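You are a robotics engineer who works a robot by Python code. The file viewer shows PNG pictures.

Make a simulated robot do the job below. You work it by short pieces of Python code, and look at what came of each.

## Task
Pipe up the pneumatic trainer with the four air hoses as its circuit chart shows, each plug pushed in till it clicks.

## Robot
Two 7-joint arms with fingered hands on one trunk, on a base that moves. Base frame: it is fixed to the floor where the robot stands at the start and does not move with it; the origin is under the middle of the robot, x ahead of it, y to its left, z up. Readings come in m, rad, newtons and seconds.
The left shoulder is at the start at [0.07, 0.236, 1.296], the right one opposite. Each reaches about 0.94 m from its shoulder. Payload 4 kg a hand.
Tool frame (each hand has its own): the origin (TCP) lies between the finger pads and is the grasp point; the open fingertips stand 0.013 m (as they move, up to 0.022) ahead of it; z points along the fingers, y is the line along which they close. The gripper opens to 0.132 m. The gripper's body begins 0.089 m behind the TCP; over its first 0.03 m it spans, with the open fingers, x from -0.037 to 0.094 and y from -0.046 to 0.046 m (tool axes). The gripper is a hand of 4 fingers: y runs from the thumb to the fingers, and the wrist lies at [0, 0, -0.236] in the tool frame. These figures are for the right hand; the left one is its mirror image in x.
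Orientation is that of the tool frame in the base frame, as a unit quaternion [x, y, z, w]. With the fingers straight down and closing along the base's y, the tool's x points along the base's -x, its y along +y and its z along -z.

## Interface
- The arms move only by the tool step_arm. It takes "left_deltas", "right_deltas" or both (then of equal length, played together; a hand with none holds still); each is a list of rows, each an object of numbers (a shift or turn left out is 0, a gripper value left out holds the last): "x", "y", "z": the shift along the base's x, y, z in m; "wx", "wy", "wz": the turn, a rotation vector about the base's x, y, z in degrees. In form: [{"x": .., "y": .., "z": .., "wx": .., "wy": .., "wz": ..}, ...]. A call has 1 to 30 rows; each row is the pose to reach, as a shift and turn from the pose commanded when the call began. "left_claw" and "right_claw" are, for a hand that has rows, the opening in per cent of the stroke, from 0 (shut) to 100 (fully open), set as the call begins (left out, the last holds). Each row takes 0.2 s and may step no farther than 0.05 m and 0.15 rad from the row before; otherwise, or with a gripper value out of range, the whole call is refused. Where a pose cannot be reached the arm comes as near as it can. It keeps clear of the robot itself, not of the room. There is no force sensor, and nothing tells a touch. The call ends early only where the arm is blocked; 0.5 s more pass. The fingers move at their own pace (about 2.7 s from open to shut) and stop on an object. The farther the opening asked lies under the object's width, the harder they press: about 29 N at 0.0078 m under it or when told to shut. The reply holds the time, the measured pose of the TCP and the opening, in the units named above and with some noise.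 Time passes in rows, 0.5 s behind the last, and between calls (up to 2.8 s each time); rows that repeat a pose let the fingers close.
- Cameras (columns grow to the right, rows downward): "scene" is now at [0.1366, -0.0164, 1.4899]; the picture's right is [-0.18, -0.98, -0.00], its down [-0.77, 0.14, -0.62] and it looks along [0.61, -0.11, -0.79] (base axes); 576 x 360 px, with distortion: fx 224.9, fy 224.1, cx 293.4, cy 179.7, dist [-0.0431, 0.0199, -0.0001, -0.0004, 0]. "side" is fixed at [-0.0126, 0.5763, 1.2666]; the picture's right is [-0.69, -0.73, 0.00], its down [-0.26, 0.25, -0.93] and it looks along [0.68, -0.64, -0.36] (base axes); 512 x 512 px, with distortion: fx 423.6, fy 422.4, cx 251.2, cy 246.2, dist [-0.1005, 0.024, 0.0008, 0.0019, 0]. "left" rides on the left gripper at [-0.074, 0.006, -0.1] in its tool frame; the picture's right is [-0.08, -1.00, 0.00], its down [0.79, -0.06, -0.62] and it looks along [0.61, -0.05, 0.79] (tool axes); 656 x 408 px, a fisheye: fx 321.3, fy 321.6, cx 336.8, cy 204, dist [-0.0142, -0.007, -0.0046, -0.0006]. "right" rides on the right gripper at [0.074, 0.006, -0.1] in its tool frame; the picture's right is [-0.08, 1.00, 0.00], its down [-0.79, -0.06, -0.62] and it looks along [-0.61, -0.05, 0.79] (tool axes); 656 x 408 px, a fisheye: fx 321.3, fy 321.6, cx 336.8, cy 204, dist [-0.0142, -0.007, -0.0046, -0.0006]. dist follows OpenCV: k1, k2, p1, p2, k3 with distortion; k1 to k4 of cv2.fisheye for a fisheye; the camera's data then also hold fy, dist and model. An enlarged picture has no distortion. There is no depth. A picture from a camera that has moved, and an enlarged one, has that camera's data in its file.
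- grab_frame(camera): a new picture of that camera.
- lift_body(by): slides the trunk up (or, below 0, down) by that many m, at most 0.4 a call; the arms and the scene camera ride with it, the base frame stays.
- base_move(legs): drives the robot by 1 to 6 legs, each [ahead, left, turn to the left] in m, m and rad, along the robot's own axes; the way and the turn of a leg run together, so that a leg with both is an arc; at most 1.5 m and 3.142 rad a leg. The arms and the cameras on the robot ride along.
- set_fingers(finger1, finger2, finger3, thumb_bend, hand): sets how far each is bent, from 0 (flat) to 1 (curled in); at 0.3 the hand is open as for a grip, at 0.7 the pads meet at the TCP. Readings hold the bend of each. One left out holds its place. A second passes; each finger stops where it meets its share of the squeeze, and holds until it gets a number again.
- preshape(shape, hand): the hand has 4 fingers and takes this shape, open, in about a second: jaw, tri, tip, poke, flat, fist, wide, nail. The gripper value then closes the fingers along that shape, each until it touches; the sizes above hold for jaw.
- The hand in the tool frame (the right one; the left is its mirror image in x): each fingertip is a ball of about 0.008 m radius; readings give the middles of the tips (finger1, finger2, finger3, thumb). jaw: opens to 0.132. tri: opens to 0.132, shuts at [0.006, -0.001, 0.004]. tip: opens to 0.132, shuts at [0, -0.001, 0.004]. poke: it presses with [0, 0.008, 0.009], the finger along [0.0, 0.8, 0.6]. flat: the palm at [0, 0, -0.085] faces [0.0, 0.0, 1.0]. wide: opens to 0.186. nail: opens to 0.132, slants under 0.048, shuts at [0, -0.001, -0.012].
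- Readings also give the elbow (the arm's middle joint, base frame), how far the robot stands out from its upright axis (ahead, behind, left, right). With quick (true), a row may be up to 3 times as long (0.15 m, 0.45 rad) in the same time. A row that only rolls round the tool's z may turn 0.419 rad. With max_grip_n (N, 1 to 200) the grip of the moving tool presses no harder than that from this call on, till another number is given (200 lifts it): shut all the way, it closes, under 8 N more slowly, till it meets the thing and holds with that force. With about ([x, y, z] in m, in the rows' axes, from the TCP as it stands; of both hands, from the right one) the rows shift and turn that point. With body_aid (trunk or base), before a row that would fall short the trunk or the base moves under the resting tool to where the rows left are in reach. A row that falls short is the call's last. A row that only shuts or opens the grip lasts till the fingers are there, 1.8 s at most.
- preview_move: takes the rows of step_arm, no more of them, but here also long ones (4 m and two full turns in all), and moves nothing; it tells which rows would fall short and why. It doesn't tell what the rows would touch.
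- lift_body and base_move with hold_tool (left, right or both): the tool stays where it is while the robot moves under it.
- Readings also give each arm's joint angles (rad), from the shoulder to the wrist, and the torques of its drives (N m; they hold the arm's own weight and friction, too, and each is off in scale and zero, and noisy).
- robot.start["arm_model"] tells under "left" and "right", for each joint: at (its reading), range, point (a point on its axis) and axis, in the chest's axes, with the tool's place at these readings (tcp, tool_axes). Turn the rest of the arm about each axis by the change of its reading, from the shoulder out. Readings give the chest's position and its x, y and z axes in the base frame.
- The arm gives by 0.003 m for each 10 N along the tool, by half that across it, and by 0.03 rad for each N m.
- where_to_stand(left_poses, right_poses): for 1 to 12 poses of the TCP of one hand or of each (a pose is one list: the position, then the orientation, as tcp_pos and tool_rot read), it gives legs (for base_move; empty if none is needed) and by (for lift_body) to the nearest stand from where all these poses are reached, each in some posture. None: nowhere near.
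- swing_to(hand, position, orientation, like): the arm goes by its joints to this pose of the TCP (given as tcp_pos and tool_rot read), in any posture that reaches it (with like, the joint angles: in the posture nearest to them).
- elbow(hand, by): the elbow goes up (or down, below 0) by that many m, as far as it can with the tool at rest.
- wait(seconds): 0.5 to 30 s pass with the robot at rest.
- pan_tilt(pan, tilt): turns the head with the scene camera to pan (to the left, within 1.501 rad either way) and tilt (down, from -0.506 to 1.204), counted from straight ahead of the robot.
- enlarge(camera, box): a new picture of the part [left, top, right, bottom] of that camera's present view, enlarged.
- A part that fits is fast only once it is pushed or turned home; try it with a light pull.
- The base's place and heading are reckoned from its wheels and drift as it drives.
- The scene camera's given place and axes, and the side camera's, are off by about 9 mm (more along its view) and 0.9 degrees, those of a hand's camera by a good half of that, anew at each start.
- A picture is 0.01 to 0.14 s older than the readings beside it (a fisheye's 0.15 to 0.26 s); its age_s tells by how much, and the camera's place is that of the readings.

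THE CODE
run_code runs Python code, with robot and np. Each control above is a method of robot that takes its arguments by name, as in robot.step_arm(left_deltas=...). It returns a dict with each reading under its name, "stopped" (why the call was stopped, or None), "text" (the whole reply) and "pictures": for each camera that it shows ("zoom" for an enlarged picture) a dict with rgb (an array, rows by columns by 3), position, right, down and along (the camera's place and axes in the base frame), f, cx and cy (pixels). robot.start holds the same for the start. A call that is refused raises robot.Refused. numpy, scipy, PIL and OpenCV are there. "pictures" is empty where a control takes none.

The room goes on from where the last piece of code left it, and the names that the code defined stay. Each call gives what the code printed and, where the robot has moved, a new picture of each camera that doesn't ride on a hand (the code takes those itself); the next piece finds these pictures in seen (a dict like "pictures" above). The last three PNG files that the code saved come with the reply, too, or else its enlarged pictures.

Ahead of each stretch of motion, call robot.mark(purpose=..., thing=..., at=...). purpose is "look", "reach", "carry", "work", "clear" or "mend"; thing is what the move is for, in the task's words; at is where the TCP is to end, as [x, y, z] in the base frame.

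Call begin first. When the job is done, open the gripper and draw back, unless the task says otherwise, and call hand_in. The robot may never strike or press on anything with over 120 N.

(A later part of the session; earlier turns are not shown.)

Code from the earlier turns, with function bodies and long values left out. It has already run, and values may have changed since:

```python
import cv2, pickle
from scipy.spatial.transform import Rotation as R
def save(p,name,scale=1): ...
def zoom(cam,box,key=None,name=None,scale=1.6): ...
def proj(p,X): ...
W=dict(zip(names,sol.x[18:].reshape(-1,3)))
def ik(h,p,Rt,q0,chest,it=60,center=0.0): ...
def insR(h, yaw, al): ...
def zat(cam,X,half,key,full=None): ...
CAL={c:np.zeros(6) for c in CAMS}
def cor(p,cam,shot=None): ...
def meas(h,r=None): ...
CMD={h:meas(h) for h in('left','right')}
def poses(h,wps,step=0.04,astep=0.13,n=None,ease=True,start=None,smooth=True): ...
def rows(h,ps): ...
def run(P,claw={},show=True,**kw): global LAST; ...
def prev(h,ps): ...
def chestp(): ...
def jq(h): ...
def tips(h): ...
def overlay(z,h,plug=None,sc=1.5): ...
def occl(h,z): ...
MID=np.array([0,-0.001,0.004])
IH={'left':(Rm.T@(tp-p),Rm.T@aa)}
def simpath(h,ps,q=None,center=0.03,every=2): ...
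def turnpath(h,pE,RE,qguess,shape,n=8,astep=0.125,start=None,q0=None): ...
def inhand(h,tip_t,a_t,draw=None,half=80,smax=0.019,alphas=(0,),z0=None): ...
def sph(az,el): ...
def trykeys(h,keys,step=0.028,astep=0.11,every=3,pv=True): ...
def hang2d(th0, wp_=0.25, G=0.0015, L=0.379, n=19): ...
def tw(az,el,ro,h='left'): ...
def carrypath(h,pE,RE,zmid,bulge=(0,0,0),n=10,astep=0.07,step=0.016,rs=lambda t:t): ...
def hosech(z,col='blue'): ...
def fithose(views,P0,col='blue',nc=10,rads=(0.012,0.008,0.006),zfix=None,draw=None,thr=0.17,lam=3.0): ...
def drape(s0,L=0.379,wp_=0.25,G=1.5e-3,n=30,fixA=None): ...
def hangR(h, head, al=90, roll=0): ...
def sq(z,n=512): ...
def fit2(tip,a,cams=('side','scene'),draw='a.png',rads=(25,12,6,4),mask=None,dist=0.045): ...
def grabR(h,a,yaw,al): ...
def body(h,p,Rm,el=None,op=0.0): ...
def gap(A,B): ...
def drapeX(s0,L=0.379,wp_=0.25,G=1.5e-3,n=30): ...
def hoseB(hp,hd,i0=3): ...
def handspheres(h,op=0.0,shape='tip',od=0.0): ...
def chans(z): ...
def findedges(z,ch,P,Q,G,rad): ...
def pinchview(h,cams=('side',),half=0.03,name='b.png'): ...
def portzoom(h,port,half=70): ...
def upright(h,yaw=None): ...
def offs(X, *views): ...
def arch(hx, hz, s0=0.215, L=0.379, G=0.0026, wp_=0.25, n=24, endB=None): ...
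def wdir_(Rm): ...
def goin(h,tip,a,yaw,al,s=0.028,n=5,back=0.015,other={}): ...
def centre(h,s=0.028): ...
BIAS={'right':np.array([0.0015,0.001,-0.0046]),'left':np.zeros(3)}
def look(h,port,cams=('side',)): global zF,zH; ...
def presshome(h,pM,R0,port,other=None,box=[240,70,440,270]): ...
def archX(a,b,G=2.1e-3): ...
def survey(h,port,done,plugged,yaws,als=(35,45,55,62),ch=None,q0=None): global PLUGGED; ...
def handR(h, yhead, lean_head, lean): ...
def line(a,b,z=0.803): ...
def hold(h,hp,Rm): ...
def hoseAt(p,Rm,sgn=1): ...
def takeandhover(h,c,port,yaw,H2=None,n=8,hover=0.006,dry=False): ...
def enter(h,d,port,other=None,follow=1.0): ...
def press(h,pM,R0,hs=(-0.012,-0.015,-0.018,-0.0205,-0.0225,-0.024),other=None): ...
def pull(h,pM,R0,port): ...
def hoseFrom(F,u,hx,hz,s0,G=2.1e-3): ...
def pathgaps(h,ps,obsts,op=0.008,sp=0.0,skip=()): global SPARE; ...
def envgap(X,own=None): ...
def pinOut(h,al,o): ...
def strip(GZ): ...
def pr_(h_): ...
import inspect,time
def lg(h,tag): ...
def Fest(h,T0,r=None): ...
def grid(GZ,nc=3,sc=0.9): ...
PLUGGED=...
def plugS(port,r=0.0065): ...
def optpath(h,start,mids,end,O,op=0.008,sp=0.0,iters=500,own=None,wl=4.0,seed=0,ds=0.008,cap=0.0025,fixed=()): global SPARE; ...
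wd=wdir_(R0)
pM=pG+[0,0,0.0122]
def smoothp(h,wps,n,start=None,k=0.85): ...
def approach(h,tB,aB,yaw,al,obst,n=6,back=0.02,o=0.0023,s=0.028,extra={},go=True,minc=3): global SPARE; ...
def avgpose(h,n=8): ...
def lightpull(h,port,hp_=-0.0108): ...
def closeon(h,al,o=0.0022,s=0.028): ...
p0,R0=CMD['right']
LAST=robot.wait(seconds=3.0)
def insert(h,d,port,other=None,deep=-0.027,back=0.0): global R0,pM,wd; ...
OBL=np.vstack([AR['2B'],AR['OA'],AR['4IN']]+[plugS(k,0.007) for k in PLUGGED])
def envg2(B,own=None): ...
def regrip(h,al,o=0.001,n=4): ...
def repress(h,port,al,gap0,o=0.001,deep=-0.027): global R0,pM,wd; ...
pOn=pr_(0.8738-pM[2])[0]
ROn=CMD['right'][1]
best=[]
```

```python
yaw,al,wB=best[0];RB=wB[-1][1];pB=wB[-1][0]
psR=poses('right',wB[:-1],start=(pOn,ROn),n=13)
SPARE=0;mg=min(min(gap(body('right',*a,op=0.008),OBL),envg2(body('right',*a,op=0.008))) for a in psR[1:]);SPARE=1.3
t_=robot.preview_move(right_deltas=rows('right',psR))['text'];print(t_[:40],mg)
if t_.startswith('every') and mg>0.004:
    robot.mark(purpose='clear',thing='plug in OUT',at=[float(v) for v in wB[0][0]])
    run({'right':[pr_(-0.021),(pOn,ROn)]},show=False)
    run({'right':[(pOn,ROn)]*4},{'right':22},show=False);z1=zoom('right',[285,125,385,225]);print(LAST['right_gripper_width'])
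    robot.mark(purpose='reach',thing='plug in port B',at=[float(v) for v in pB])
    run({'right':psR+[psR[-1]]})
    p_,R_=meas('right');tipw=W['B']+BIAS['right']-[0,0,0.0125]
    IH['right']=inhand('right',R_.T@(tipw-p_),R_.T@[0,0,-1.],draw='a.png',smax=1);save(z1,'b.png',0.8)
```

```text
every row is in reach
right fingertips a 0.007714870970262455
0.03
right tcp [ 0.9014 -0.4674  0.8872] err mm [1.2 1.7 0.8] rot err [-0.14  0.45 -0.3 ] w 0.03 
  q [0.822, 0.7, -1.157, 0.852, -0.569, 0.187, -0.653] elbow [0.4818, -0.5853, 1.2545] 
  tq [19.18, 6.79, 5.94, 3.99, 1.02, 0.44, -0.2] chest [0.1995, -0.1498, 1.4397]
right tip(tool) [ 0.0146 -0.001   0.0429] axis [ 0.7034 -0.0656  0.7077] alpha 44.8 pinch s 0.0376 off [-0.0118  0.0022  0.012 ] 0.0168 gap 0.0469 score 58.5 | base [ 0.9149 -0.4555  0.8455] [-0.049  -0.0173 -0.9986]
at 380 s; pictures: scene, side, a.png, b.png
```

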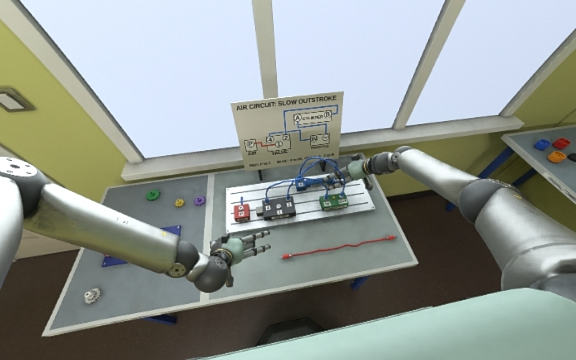

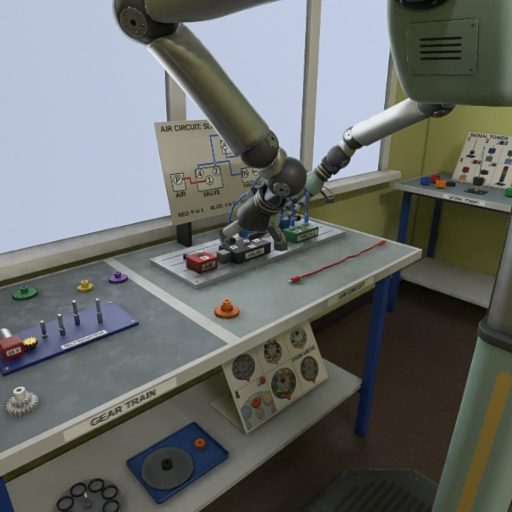

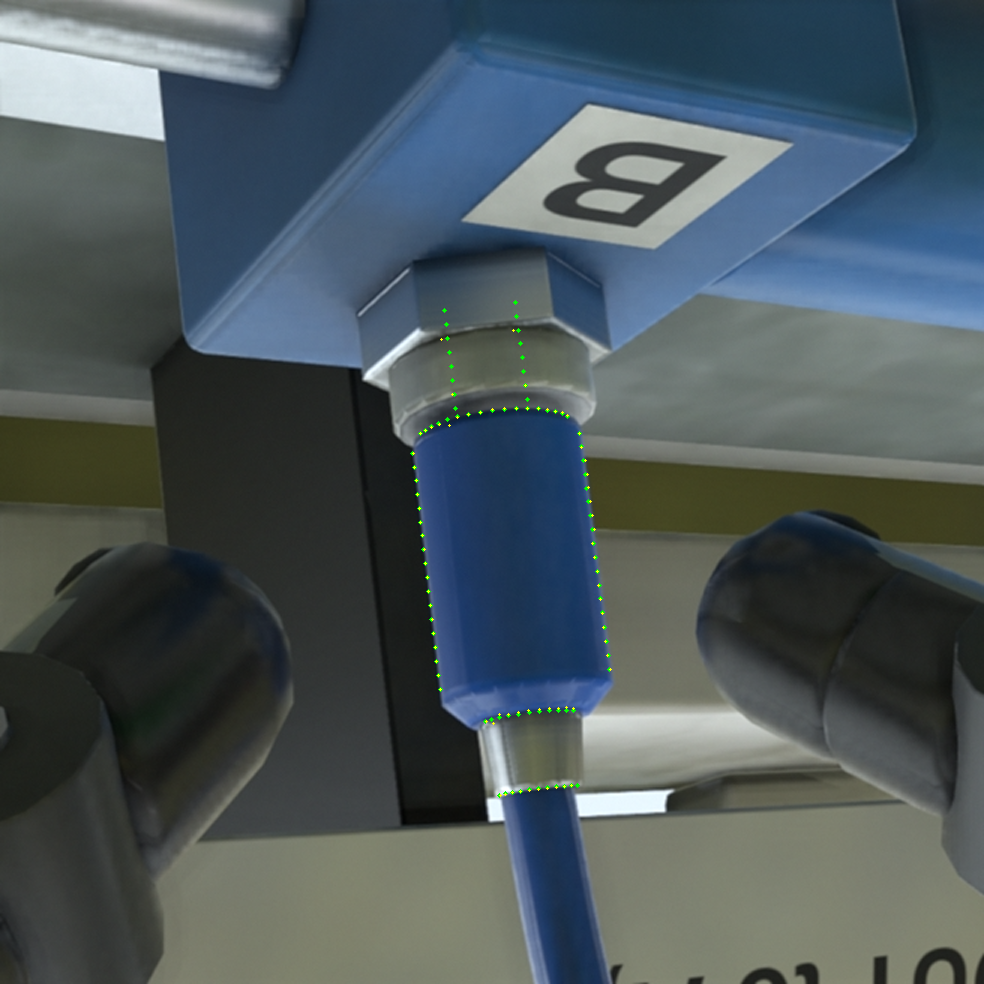

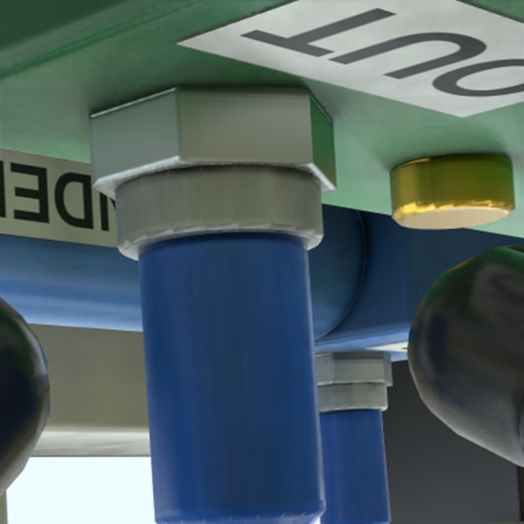

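```python
tt,at=IH['right'];p0,R0=CMD['right'];cw=p0+R0@(tt-at*0.028);pG=cw-RB@pinOut('right',48,0.001);print(pG,pB)
psR=poses('right',[(pG,RB)],n=4);pathgaps('right',psR,{'all':OBL},skip=('portB','portOUT'))
run({'right':psR+[psR[-1]]});IH['right']=inhand('right',RB.T@(p0+R0@tt-pG),RB.T@[0,0,-1.],draw='a.png',smax=1)
```

```text
[ 0.9112 -0.4589  0.8759] [ 0.9115 -0.4583  0.8765]
all [9, 7, 7, 7]
right clear: [('portIN', 6, 'f1', 0), ('thr', 11, 'f1', 3), ('cyl', 13, 'th', 3), ('rod', 20, 'th', 3), ('chart', 43, 'th', 3)]
right tcp [ 0.9127 -0.4579  0.8763] err mm [1.5 1.  0.4] rot err [ 0.04  0.06 -0.16] w 0.03 
  q [0.815, 0.635, -1.194, 0.717, -0.463, 0.339, -0.794] elbow [0.4912, -0.5689, 1.2446] 
  tq [18.85, 8.17, 5.98, 4.03, 1.07, 0.36, -0.12] chest [0.1997, -0.1495, 1.4397]
right tip(tool) [0.0205 0.     0.0236] axis [0.7576 0.0131 0.6526] alpha 49.3 pinch s 0.0281 off [-0.0008  0.0004  0.0009] 0.0013 gap 0.0469 score 68.0 | base [ 0.9156 -0.4554  0.8453] [-0.0264 -0.0034 -0.9996]
at 381 s; pictures: scene, side, a.png
```

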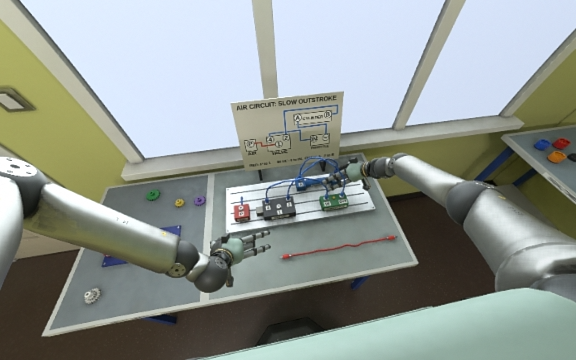

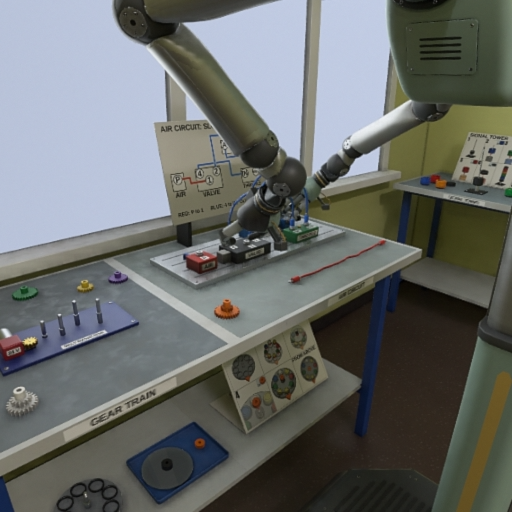

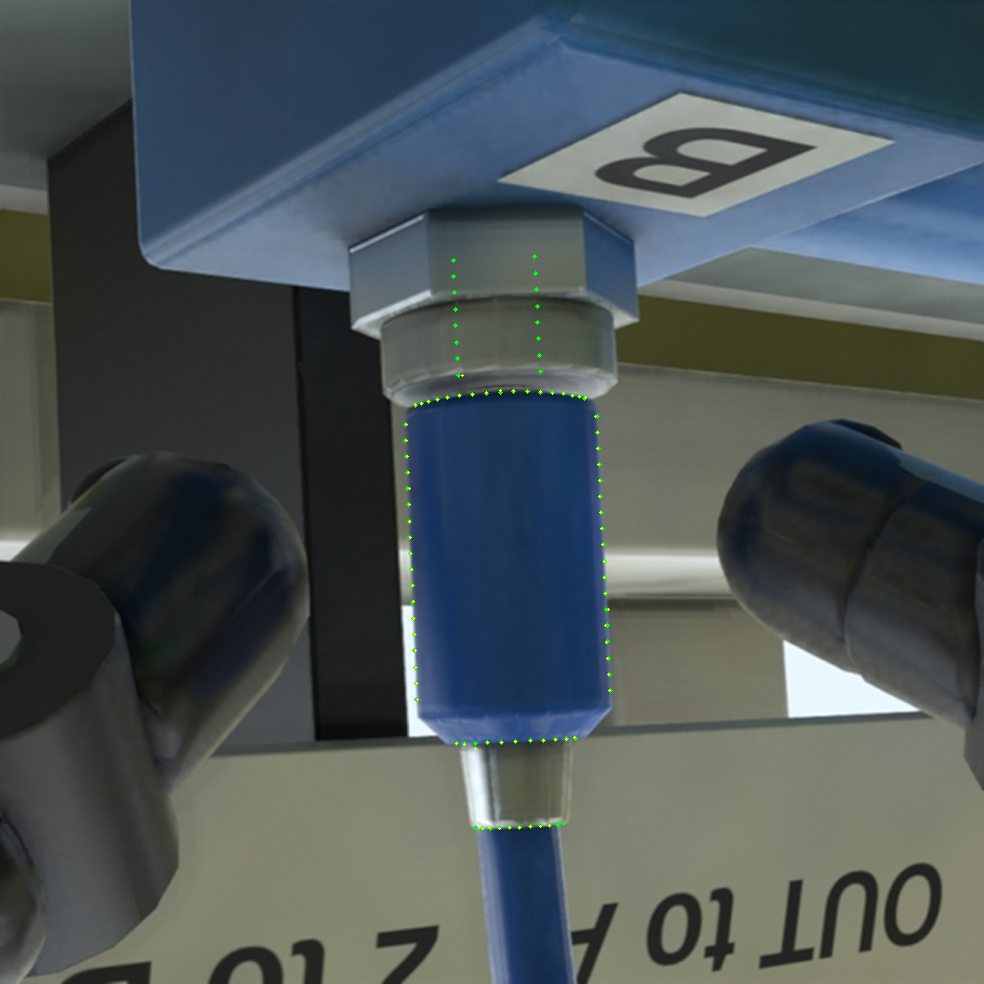

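```python
repress('right','B',49,0.001,o=0.0013,deep=-0.028)
```

```text
right tip(tool) [0.0204 0.     0.0236] axis [0.7569 0.0127 0.6534] alpha 49.2 pinch s 0.0281 off [-0.0008  0.0004  0.0009] 0.0012 gap 0.0469 score 68.0 | base [ 0.9156 -0.4554  0.8453] [-0.0253 -0.003  -0.9997]
[ 0.1058  0.4642 -0.2495]
right tcp [ 0.9128 -0.4587  0.8747] err mm [ 2.1  0.  -1.3] rot err [ 0.13  0.1  -0.12] w 0.0101 
  q [0.815, 0.634, -1.194, 0.716, -0.463, 0.339, -0.794] elbow [0.4872, -0.5689, 1.2463] 
  tq [19.59, 6.89, 5.66, 4.03, 0.82, 0.93, -0.18] chest [0.2012, -0.1512, 1.4409]
tool [[0.0225, 0.0787, 0.0029], [0.0007, 0.0125, 0.0038], [-0.023, 0.0806, 0.0029], [-0.0002, -0.012, 0.0024]] [0.25, 0.68, 0.24, 0.67]
base [[0.8524, -0.4065, 0.8563], [0.9066, -0.4476, 0.8717], [0.8746, -0.3856, 0.8901], [0.922, -0.4667, 0.8732]]
right tip(tool) [ 0.0197 -0.0002  0.0227] axis [ 0.7506 -0.0346  0.6599] alpha 48.7 pinch s 0.0277 off [-0.0011  0.0005  0.0013] 0.0017 gap 0.0245 score 40.5 | base [ 0.9157 -0.4564  0.8449] [ 0.0114 -0.0318 -0.9994]
press z 0.8723 err [ 3.8  1.  11.3] tq [7.84, 5.41, -0.99, -0.64, -1.82, -1.97, -0.23] ch [0.197, -0.1486, 1.4404] w 0.0108
at 384 s; pictures: scene, side, a.png, b.png
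```

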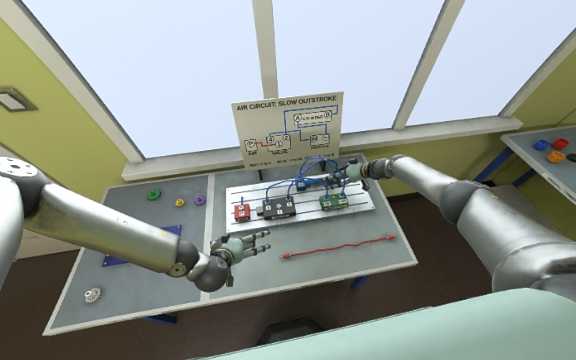

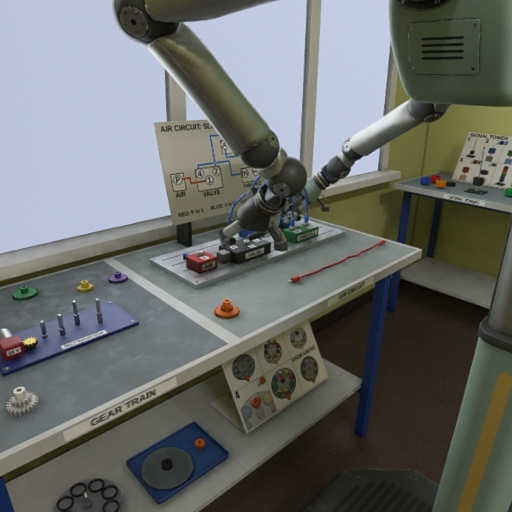

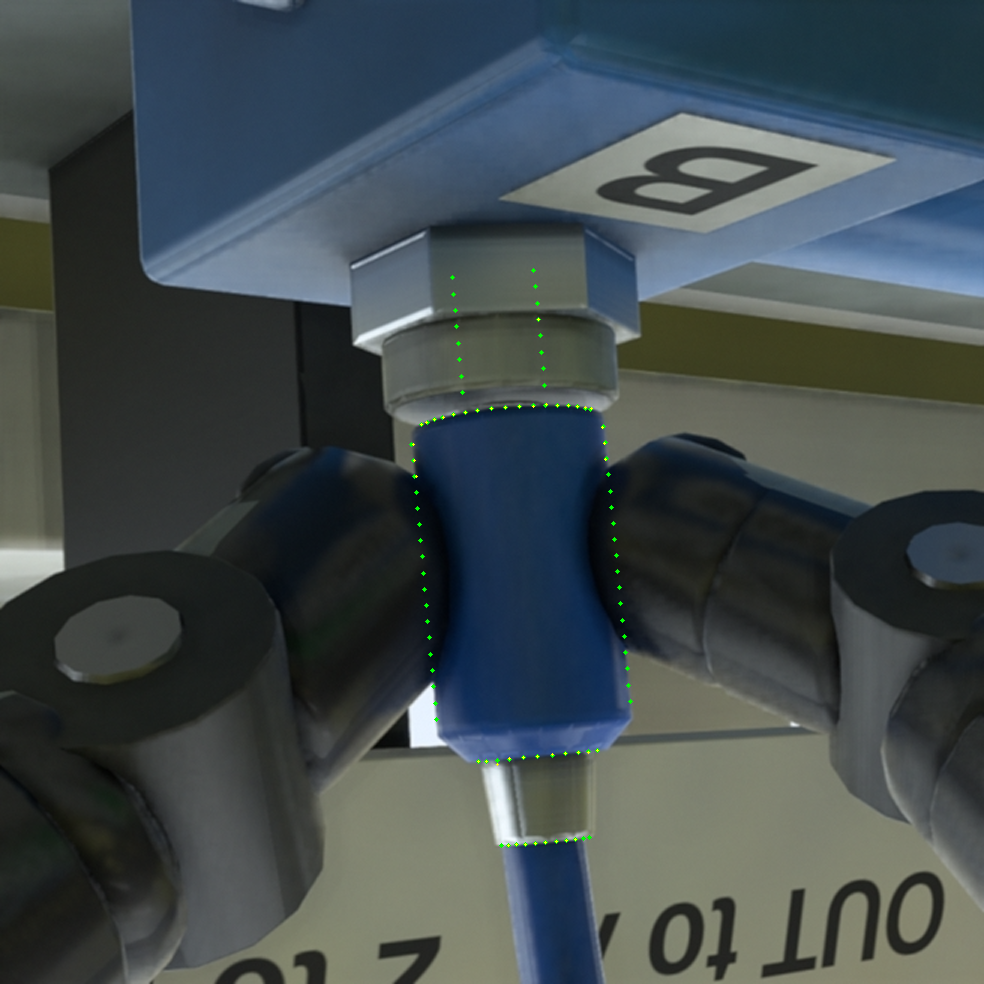

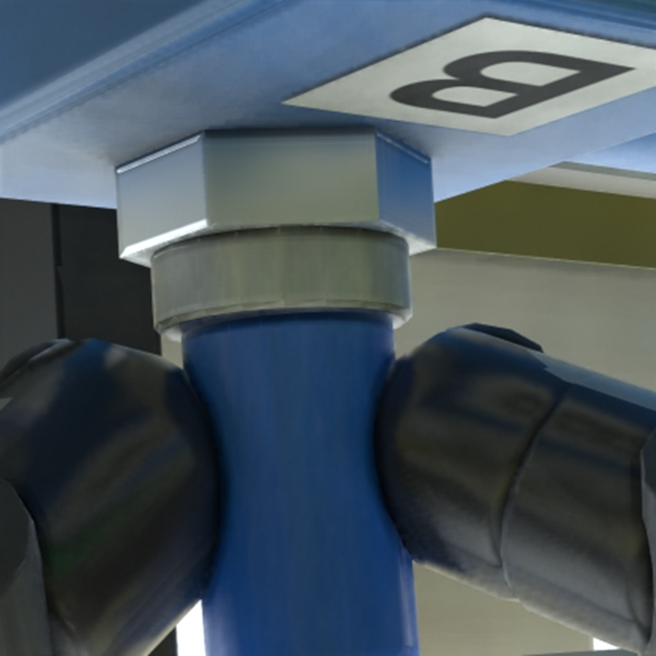

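```python
zc=cor(zoom('scene',[270,205,410,285]),'scene');zs=cor(zoom('side',[280,225,400,300]),'side')
print(W['redR_fer'],W['redL_fer'])
H4r,S4=fithose([zc,zs],line(W['redR_fer'],W['redL_fer']),col='red',nc=20,rads=(0.022,0.012,0.008),draw='a.png',thr=0.12,lam=10)
for i in range(70,150,6): print(S4[i].round(3),H4r[i],np.degrees(np.arctan2(*(H4r[min(i+3,199)]-H4r[max(i-3,0)])[1::-1])).round())
print(S4[-1])
c3=np.array([np.interp(0.211,S4,H4r[:,i]) for i in range(3)]);c3[2]=0.8068
RN=handR('right',2,182,1.0);pN=c3-RN@np.array([0,-0.001,-0.012]);pPreN=pN+[0,0,0.035]
q,e,m,el=ik('right',pPreN,RN,np.array([0.9,0.7,-1.6,1.5,-1.0,-0.4,2.0]),chestp(),center=0.15);print(c3,q.round(2),e,m,el)
print(arch(None,None,endB=0.1505,G=2.1e-3,s0=0.211)[4])
F1=W['1']+[0,0,0.03]
for hx,hz in ((0.097,0.17),(0.08,0.172),(0.07,0.172),(0.06,0.172),(0.07,0.16),(0.05,0.17)):
    Hs,tm_,am_=hoseFrom(F1,sph(90,0),hx,hz,0.211);print(hx,hz,(tm_-W['1']).round(3),am_.round(2),'bulge',(Hs[:,1].min()-F1[1]).round(3))
```

```text
[ 0.605  -0.5775  0.809 ] [ 0.6105 -0.2006  0.8093]
used [80, 80] rms 0.14
0.133 [ 0.603  -0.445   0.8045] 80.0
0.145 [ 0.6064 -0.4337  0.8045] 70.0
0.158 [ 0.6105 -0.4221  0.8045] 77.0
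0.169 [ 0.6112 -0.4107  0.8045] 96.0
0.18 [ 0.6092 -0.3995  0.8046] 100.0
0.192 [ 0.6078 -0.3882  0.8046] 95.0
0.203 [ 0.6069 -0.3768  0.8046] 94.0
0.215 [ 0.6062 -0.3654  0.8046] 92.0
0.226 [ 0.6063 -0.354   0.8046] 87.0
0.237 [ 0.6072 -0.3427  0.8046] 86.0
0.249 [ 0.6079 -0.3313  0.8045] 86.0
0.26 [ 0.6088 -0.32    0.8045] 83.0
0.272 [ 0.6104 -0.3087  0.8045] 83.0
0.283 [ 0.6112 -0.2974  0.8045] 91.0
0.37995981917458727
[ 0.6064 -0.369   0.8068] [ 0.75  0.74 -1.39  1.62 -1.14 -0.6   2.22] 4.0818681922727996e-05 0.32808478203947655 [ 0.4562 -0.5951  1.2429]
[0.0969 0.1449]
0.097 0.17 [0.    0.221 0.043] [ 0.    0.37 -0.93] bulge 0.0
0.08 0.172 [0.    0.2   0.041] [ 0.    0.36 -0.93] bulge -0.0
0.07 0.172 [0.    0.188 0.039] [ 0.    0.35 -0.94] bulge -0.003
0.06 0.172 [0.    0.177 0.037] [ 0.    0.34 -0.94] bulge -0.009
0.07 0.16 [0.    0.176 0.016] [ 0.    0.3  -0.95] bulge -0.008
0.05 0.17 [0.    0.164 0.033] [ 0.    0.33 -0.94] bulge -0.016
at 384 s; pictures: a.png
```

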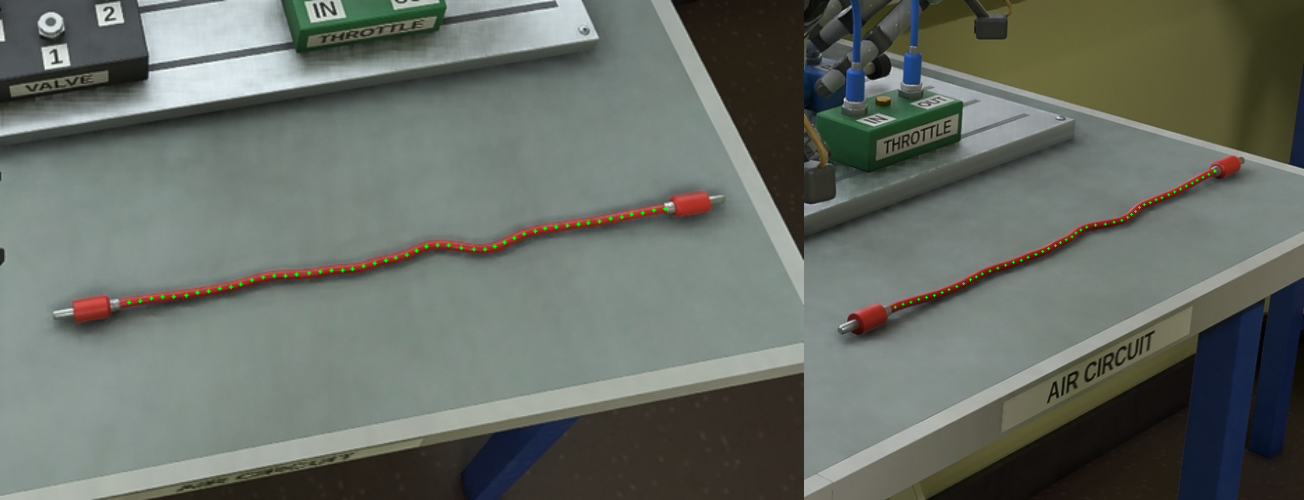

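```python
pBn=pr_(0.8738-pM[2])[0];RBn=CMD['right'][1]
wOut=[wB[3],wB[2],(np.array([0.85,-0.565,0.925]),insR('right',-42,46)),(np.array([0.77,-0.58,0.935]),insR('right',-25,40))]
ps1=poses('right',wOut,start=(pBn,RBn),n=11);pathgaps('right',ps1,{'all':OBL},skip=('portB',))
q1=simpath('right',ps1,every=5)
print('open hand',gap(body('right',*ps1[-1],op=0.06),OBL),envg2(body('right',*ps1[-1],op=0.06)))
ps2,qE=turnpath('right',pPreN,RN,np.array([0.75,0.74,-1.39,1.62,-1.14,-0.6,2.22]),lambda t:(1-(1-t)**2.2,3*t*t-2*t**3,t**2.5,0.0),n=10,astep=0.135,start=ps1[-1],q0=q1)
print(len(ps2));simpath('right',ps2,q=q1,every=3);pathgaps('right',ps2,{'all':OBL,'left':body('left',*CMD['left'],np.array(LAST['left_elbow']),op=0.06)},op=0.02)
prev('right',ps1+ps2)
```

```text
all [6, 8, 11, 14, 21, 20, 29, 39, 50, 61, 65]
right clear: [('portOUT', 5, 'f1', 0), ('portIN', 5, 'f1', 1), ('cyl', 14, 'th', 0), ('thr', 14, 'f1', 0), ('rod', 19, 'th', 0)]
0 [ 0.82  0.63 -1.19  0.72 -0.5   0.31 -0.76] e 0.0 m 0.68 [ 0.49 -0.57  1.25]
5 [ 0.85  0.82 -1.17  0.78 -0.63  0.4  -0.8 ] e 0.0 m 0.74 [ 0.47 -0.62  1.28]
10 [ 0.44  1.2  -0.95  1.49 -0.42 -0.01 -0.45] e 0.0 m 1.02 [ 0.34 -0.7   1.31]
open hand 0.05888487618089391 0.08213059885823579
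17
0 [ 0.43  1.22 -0.94  1.52 -0.44 -0.02 -0.37] e 0.0 m 1.0 [ 0.34 -0.7   1.32]
3 [ 0.38  1.27 -0.89  1.64 -0.58 -0.08  0.07] e 0.0 m 0.87 [ 0.33 -0.71  1.33]
6 [ 0.38  1.25 -0.87  1.76 -0.76 -0.19  0.54] e 0.0 m 0.71 [ 0.33 -0.7   1.32]
9 [ 0.42  1.12 -0.88  1.82 -0.97 -0.36  1.06] e 0.0 m 0.49 [ 0.35 -0.69  1.29]
12 [ 0.5   0.93 -0.97  1.79 -1.17 -0.54  1.61] e 0.0 m 0.29 [ 0.39 -0.65  1.25]
15 [ 0.56  0.73 -1.09  1.63 -1.25 -0.69  2.07] e 0.0 m 0.22 [ 0.42 -0.59  1.22]
16 [ 0.57  0.71 -1.11  1.6  -1.24 -0.71  2.12] e 0.0 m 0.22 [ 0.43 -0.59  1.21]
all [69, 74, 78, 79, 79, 79, 77, 77, 78, 79, 74, 71, 71, 70, 72, 74, 76]
left [357, 352, 342, 331, 318, 304, 290, 275, 259, 244, 231, 219, 212, 186, 163, 148, 144]
right clear: [('table', 15, 'th', 16), ('board', 29, 'f3', 16), ('thr', 44, 'f3', 15), ('portIN', 67, 'f3', 13), ('portOUT', 85, 'f3', 16)]
every row is in reach
right fingertips at the last pose, as now bent (base frame): [[0.685, -0.343, 0.827], [0.62, -0.368, 0.826], [0.687, -0.389, 0.827], [0.596, -0.369, 0.827]]
at 384 s; pictures: scene, side
```

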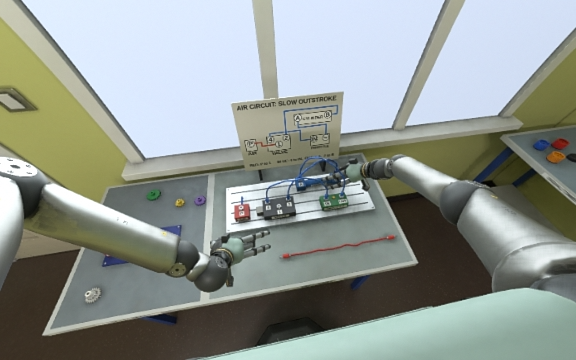

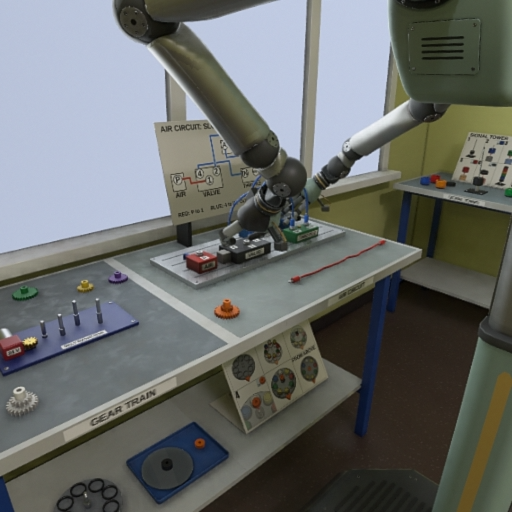

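```python
robot.mark(purpose='clear',thing='plug in port B',at=[float(v) for v in ps1[-1][0]])
run({'right':[pr_(-0.021),(pBn,RBn)]},show=False)
run({'right':[(pBn,RBn)]*4},{'right':22},show=False);z1=zoom('right',[285,125,385,225]);print(LAST['right_gripper_width'])
run({'right':ps1})
if not LAST['stopped']:
    robot.mark(purpose='reach',thing='red hose, its middle',at=[float(v) for v in pN])
    LAST=robot.preshape(shape='nail',hand='right');LAST=robot.preshape(shape='tip',hand='left')
    run({'right':ps2+[ps2[-1]],'left':[CMD['left']]},{'right':13,'left':22});tips('right');tips('left')
    zl=cor(zat('right',c3+[0,0,0.008],110,'lk'),'right')
    im=overlay(zl,'right')
    for u in proj(zl,H4r[60:160]*[1,1,0]+[0,0,0.803]): cv2.circle(im,tuple(((u+.5)*1.5-.5).round().astype(int).tolist()),2,(0,255,0),-1)
    save(im,'b.png');save(z1,'a.png',0.8)
```

```text
0.0309
right tcp [ 0.771  -0.5802  0.9357] err mm [ 1.  -0.2  0.7] rot err [ 0.15  0.05 -0.12] w 0.0309 
  q [0.461, 1.225, -0.993, 1.524, -0.393, -0.019, -0.426] elbow [0.341, -0.7055, 1.3191] 
  tq [11.67, 14.37, 8.52, 3.71, 1.06, 0.28, -0.24] chest [0.1996, -0.1507, 1.4407]
right tcp [ 0.6071 -0.3685  0.8308] err mm [-0.5  0.5  1. ] rot err [-0.1  -0.06 -0.06] w 0.0165 
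  q [0.503, 0.686, -1.007, 1.613, -1.295, -0.77, 2.108] elbow [0.4163, -0.5862, 1.1995] 
  tq [13.34, 6.47, 6.1, 6.79, 0.07, -0.16, -0.27] chest [0.2, -0.1494, 1.4417]
left tcp [ 0.6544 -0.0292  0.9343] err mm [-0.6  0.8 -0.7] rot err [-0.07  0.26  0.01] w 0.0299 
  q [1.466, 0.454, -2.566, 2.082, -0.021, -1.164, 0.754] elbow [0.5776, 0.2232, 1.3793] 
  tq [14.93, -0.21, 4.94, 3.0, 0.65, -0.48, 0.01] chest [0.2, -0.1494, 1.4417]
tool [[0.0228, 0.1018, -0.0117], [0.0002, 0.0164, -0.0113], [-0.0234, 0.1022, -0.0126], [0.0001, -0.0176, -0.011]] [0.01, 0.71, 0.01, 0.55]
base [[0.7078, -0.3422, 0.8443], [0.6233, -0.3677, 0.8424], [0.7098, -0.3884, 0.8453], [0.5893, -0.369, 0.8415]]
tool [[-0.0225, 0.1012, -0.0126], [0.0, 0.0219, 0.0055], [0.0228, 0.1021, -0.0115], [-0.0001, -0.0241, 0.0028]] [0.01, 0.61, 0.01, 0.61]
base [[0.612, -0.1245, 0.9289], [0.6542, -0.0514, 0.9302], [0.6459, -0.1313, 0.9583], [0.6603, -0.0058, 0.9321]]
at 395 s; pictures: scene, side, b.png, a.png
```

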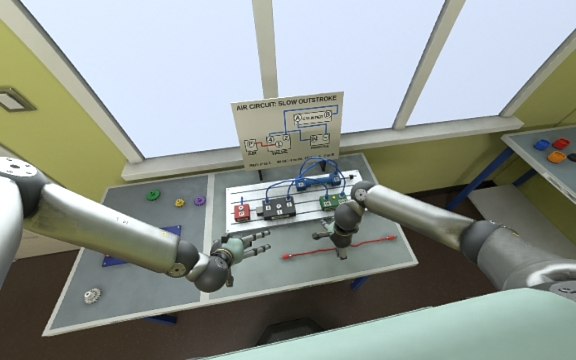

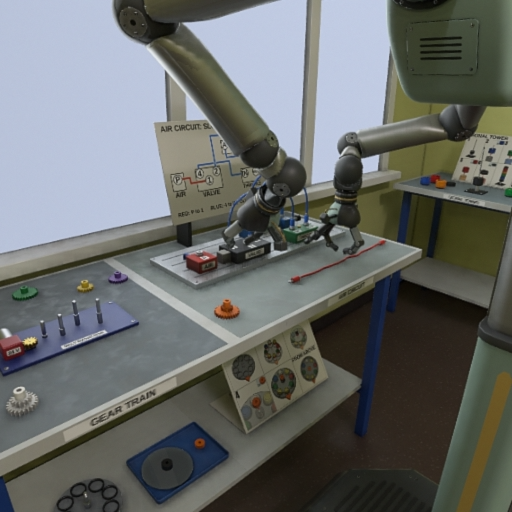

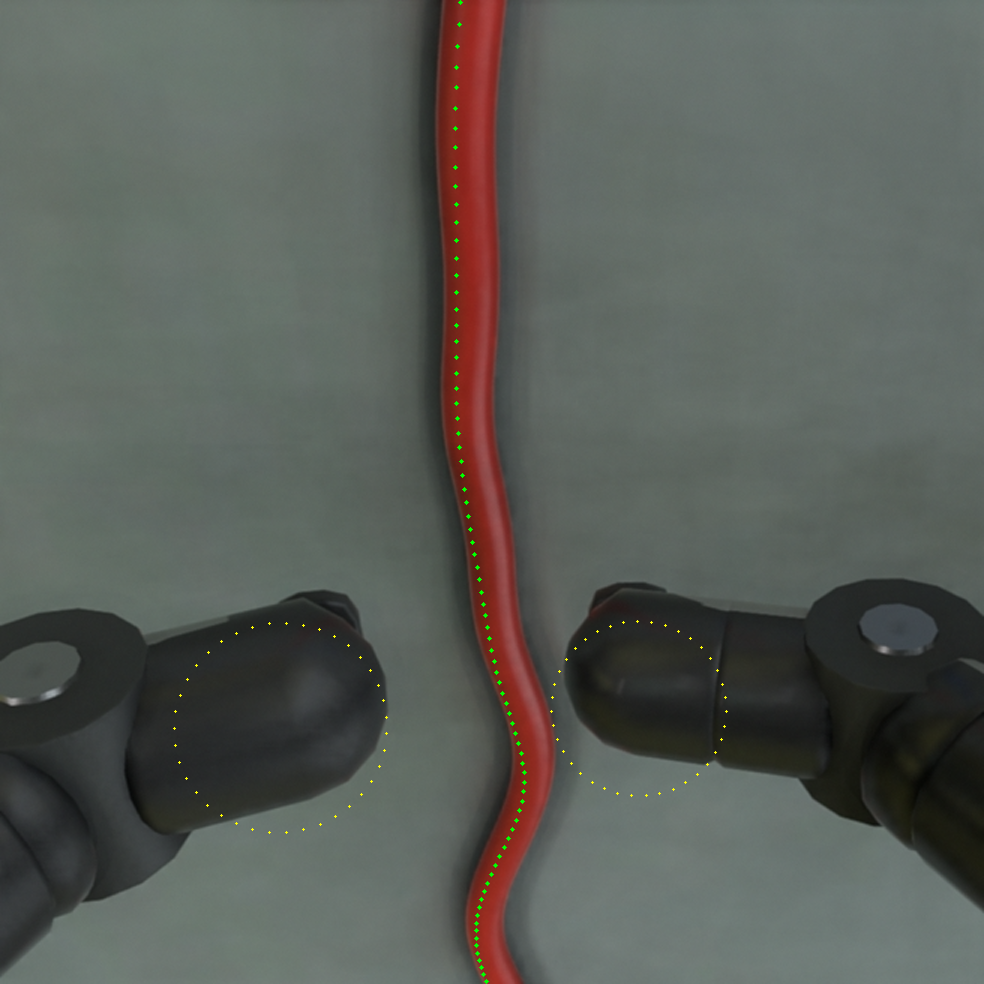

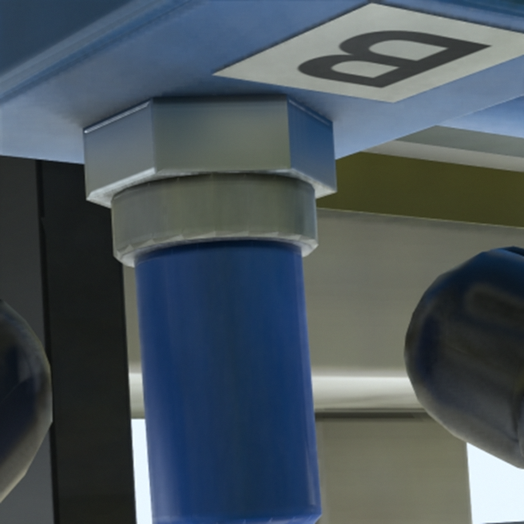

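```python
Hh,Sh=fithose([zl],H4r[92:132]*[1,1,0]+[0,0,0.803],col='red',nc=6,zfix=0.803,thr=0.12)
i_=np.argmin(np.abs(Hh[:,1]+0.369));print(Hh[i_]);c3=np.array([(Hh[i_,0]*0.6+0.6064*0.4),-0.369,0.8068]);pN=c3-RN@np.array([0,-0.001,-0.012])
run({'right':poses('right',[(pN,RN)],n=4)});tips('right');z0=zoom('right',[270,120,400,250])
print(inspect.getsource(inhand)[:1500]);print(CAL)
save(z0,'a.png',1.0);save(cor(zat('side',c3+[0,0,0.015],22,'sk'),'side'),'b.png',1.3)
```

```text
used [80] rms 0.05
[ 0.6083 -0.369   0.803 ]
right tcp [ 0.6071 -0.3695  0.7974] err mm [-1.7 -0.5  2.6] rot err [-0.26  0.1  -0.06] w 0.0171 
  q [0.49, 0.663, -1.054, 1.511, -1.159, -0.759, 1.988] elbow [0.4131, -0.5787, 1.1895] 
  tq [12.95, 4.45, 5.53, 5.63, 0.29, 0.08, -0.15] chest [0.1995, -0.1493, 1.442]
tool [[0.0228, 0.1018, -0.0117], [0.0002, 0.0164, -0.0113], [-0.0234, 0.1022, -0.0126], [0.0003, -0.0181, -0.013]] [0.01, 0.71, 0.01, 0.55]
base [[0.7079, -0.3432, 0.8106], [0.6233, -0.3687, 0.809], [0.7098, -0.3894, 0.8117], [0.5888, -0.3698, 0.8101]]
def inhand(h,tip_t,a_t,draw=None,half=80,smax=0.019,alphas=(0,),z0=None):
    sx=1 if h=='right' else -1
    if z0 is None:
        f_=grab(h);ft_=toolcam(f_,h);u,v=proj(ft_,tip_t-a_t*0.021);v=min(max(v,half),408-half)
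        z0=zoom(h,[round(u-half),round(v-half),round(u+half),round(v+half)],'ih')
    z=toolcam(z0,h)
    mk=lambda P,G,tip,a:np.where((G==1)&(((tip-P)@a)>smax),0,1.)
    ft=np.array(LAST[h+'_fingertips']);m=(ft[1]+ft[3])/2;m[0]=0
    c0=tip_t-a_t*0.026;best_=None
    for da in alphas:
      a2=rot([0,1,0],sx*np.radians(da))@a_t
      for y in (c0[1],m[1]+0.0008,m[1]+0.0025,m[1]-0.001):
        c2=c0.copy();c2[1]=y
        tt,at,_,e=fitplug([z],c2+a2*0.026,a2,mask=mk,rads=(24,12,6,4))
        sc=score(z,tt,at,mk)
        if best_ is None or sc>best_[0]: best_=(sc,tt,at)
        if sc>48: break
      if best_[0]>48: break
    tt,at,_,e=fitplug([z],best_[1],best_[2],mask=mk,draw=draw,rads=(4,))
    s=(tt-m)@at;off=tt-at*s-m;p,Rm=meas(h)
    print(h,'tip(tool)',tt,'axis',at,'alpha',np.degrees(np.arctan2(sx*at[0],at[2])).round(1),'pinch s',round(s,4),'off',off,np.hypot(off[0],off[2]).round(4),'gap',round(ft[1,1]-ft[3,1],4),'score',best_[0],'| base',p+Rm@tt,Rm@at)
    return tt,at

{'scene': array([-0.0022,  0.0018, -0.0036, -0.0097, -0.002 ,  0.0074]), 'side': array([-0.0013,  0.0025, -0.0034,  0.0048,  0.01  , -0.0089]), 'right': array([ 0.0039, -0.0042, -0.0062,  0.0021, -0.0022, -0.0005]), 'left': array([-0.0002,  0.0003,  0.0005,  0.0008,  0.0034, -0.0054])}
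at 397 s; pictures: scene, side, a.png, b.png
```

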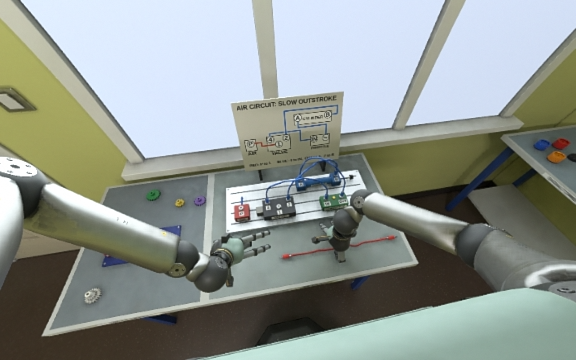

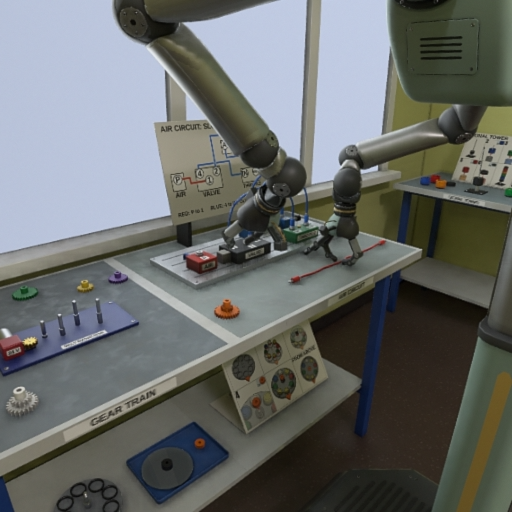

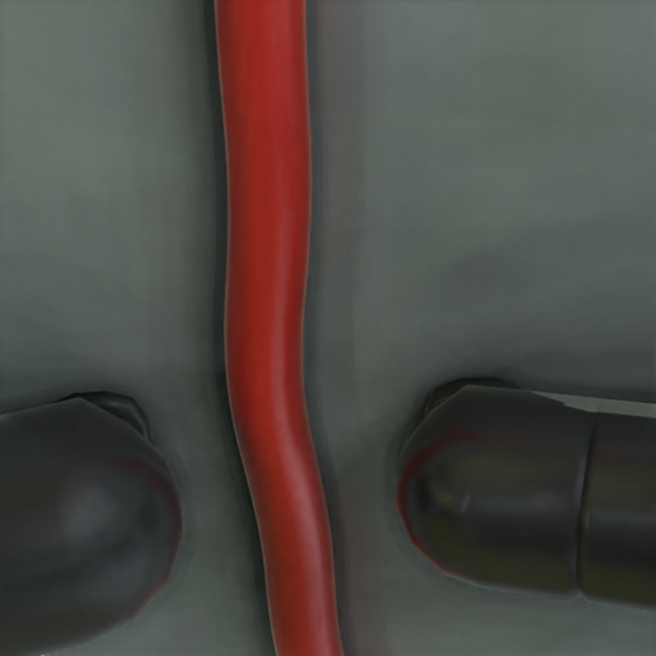

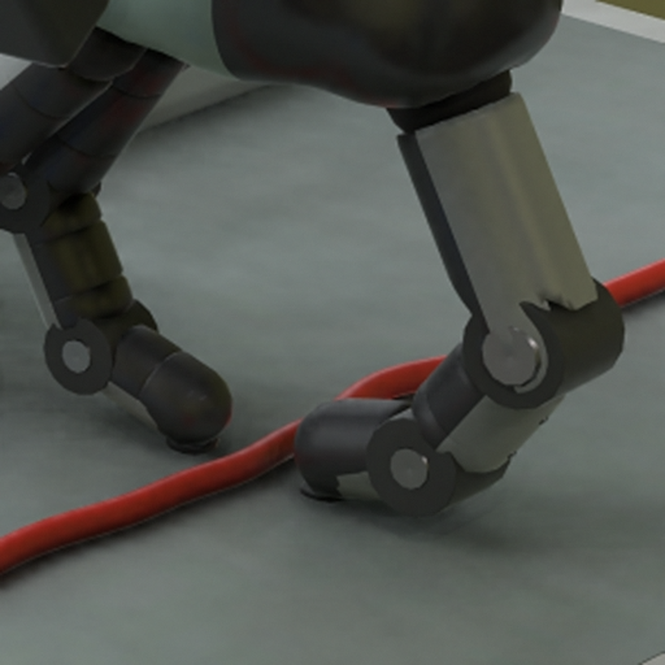

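```python
robot.mark(purpose='carry',thing='red hose',at=[0.785,-0.065,1.09])
run({'right':[(pN,RN)]},{'right':0},max_grip_n=5);tips('right')
z1=zoom('right',[270,120,400,250])
run({'right':[(pN+[0,0,dz],RN) for dz in (0.004,0.010,0.017,0.024)]});tips('right')
z2=zoom('right',[270,120,400,250]);grid([z1,z2],2,1.0)
save(cor(zat('side',c3+[0,0,0.025],22,'sk'),'side'),'b.png',1.3)
```

```text
right tcp [ 0.609  -0.3674  0.7974] err mm [0.2 1.6 2.6] rot err [-0.1  -0.06 -0.06] w 0.0019 
  q [0.489, 0.663, -1.054, 1.513, -1.155, -0.759, 1.986] elbow [0.4131, -0.5787, 1.1895] 
  tq [11.45, 5.89, 5.15, 5.52, -0.03, -0.1, -0.08] chest [0.1995, -0.1492, 1.442]
tool [[0.0228, 0.1018, -0.0117], [0.0004, 0.0069, -0.011], [-0.0234, 0.1022, -0.0126], [-0.0006, -0.0124, -0.0127]] [0.01, 0.75, 0.01, 0.88]
base [[0.7097, -0.3411, 0.8109], [0.6157, -0.3668, 0.8085], [0.7117, -0.3873, 0.8119], [0.5964, -0.3684, 0.8099]]
right tcp [ 0.6089 -0.3684  0.82  ] err mm [0.1 0.6 1.2] rot err [-0.1  -0.06 -0.06] w 0.0 
  q [0.501, 0.682, -1.026, 1.58, -1.243, -0.763, 2.063] elbow [0.4177, -0.5806, 1.1971] 
  tq [13.09, 5.97, 6.52, 6.51, -0.06, 0.02, -0.22] chest [0.2001, -0.1493, 1.4419]
tool [[0.0233, 0.087, 0.0], [0.0001, 0.0074, -0.01], [-0.0228, 0.0881, -0.0022], [0.0004, -0.0108, -0.0115]] [0.15, 0.75, 0.16, 0.88]
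base [[0.695, -0.3422, 0.8216], [0.6161, -0.368, 0.8301], [0.6977, -0.3882, 0.8239], [0.5979, -0.3684, 0.8313]]
at 401 s; pictures: scene, side, a.png, b.png
```

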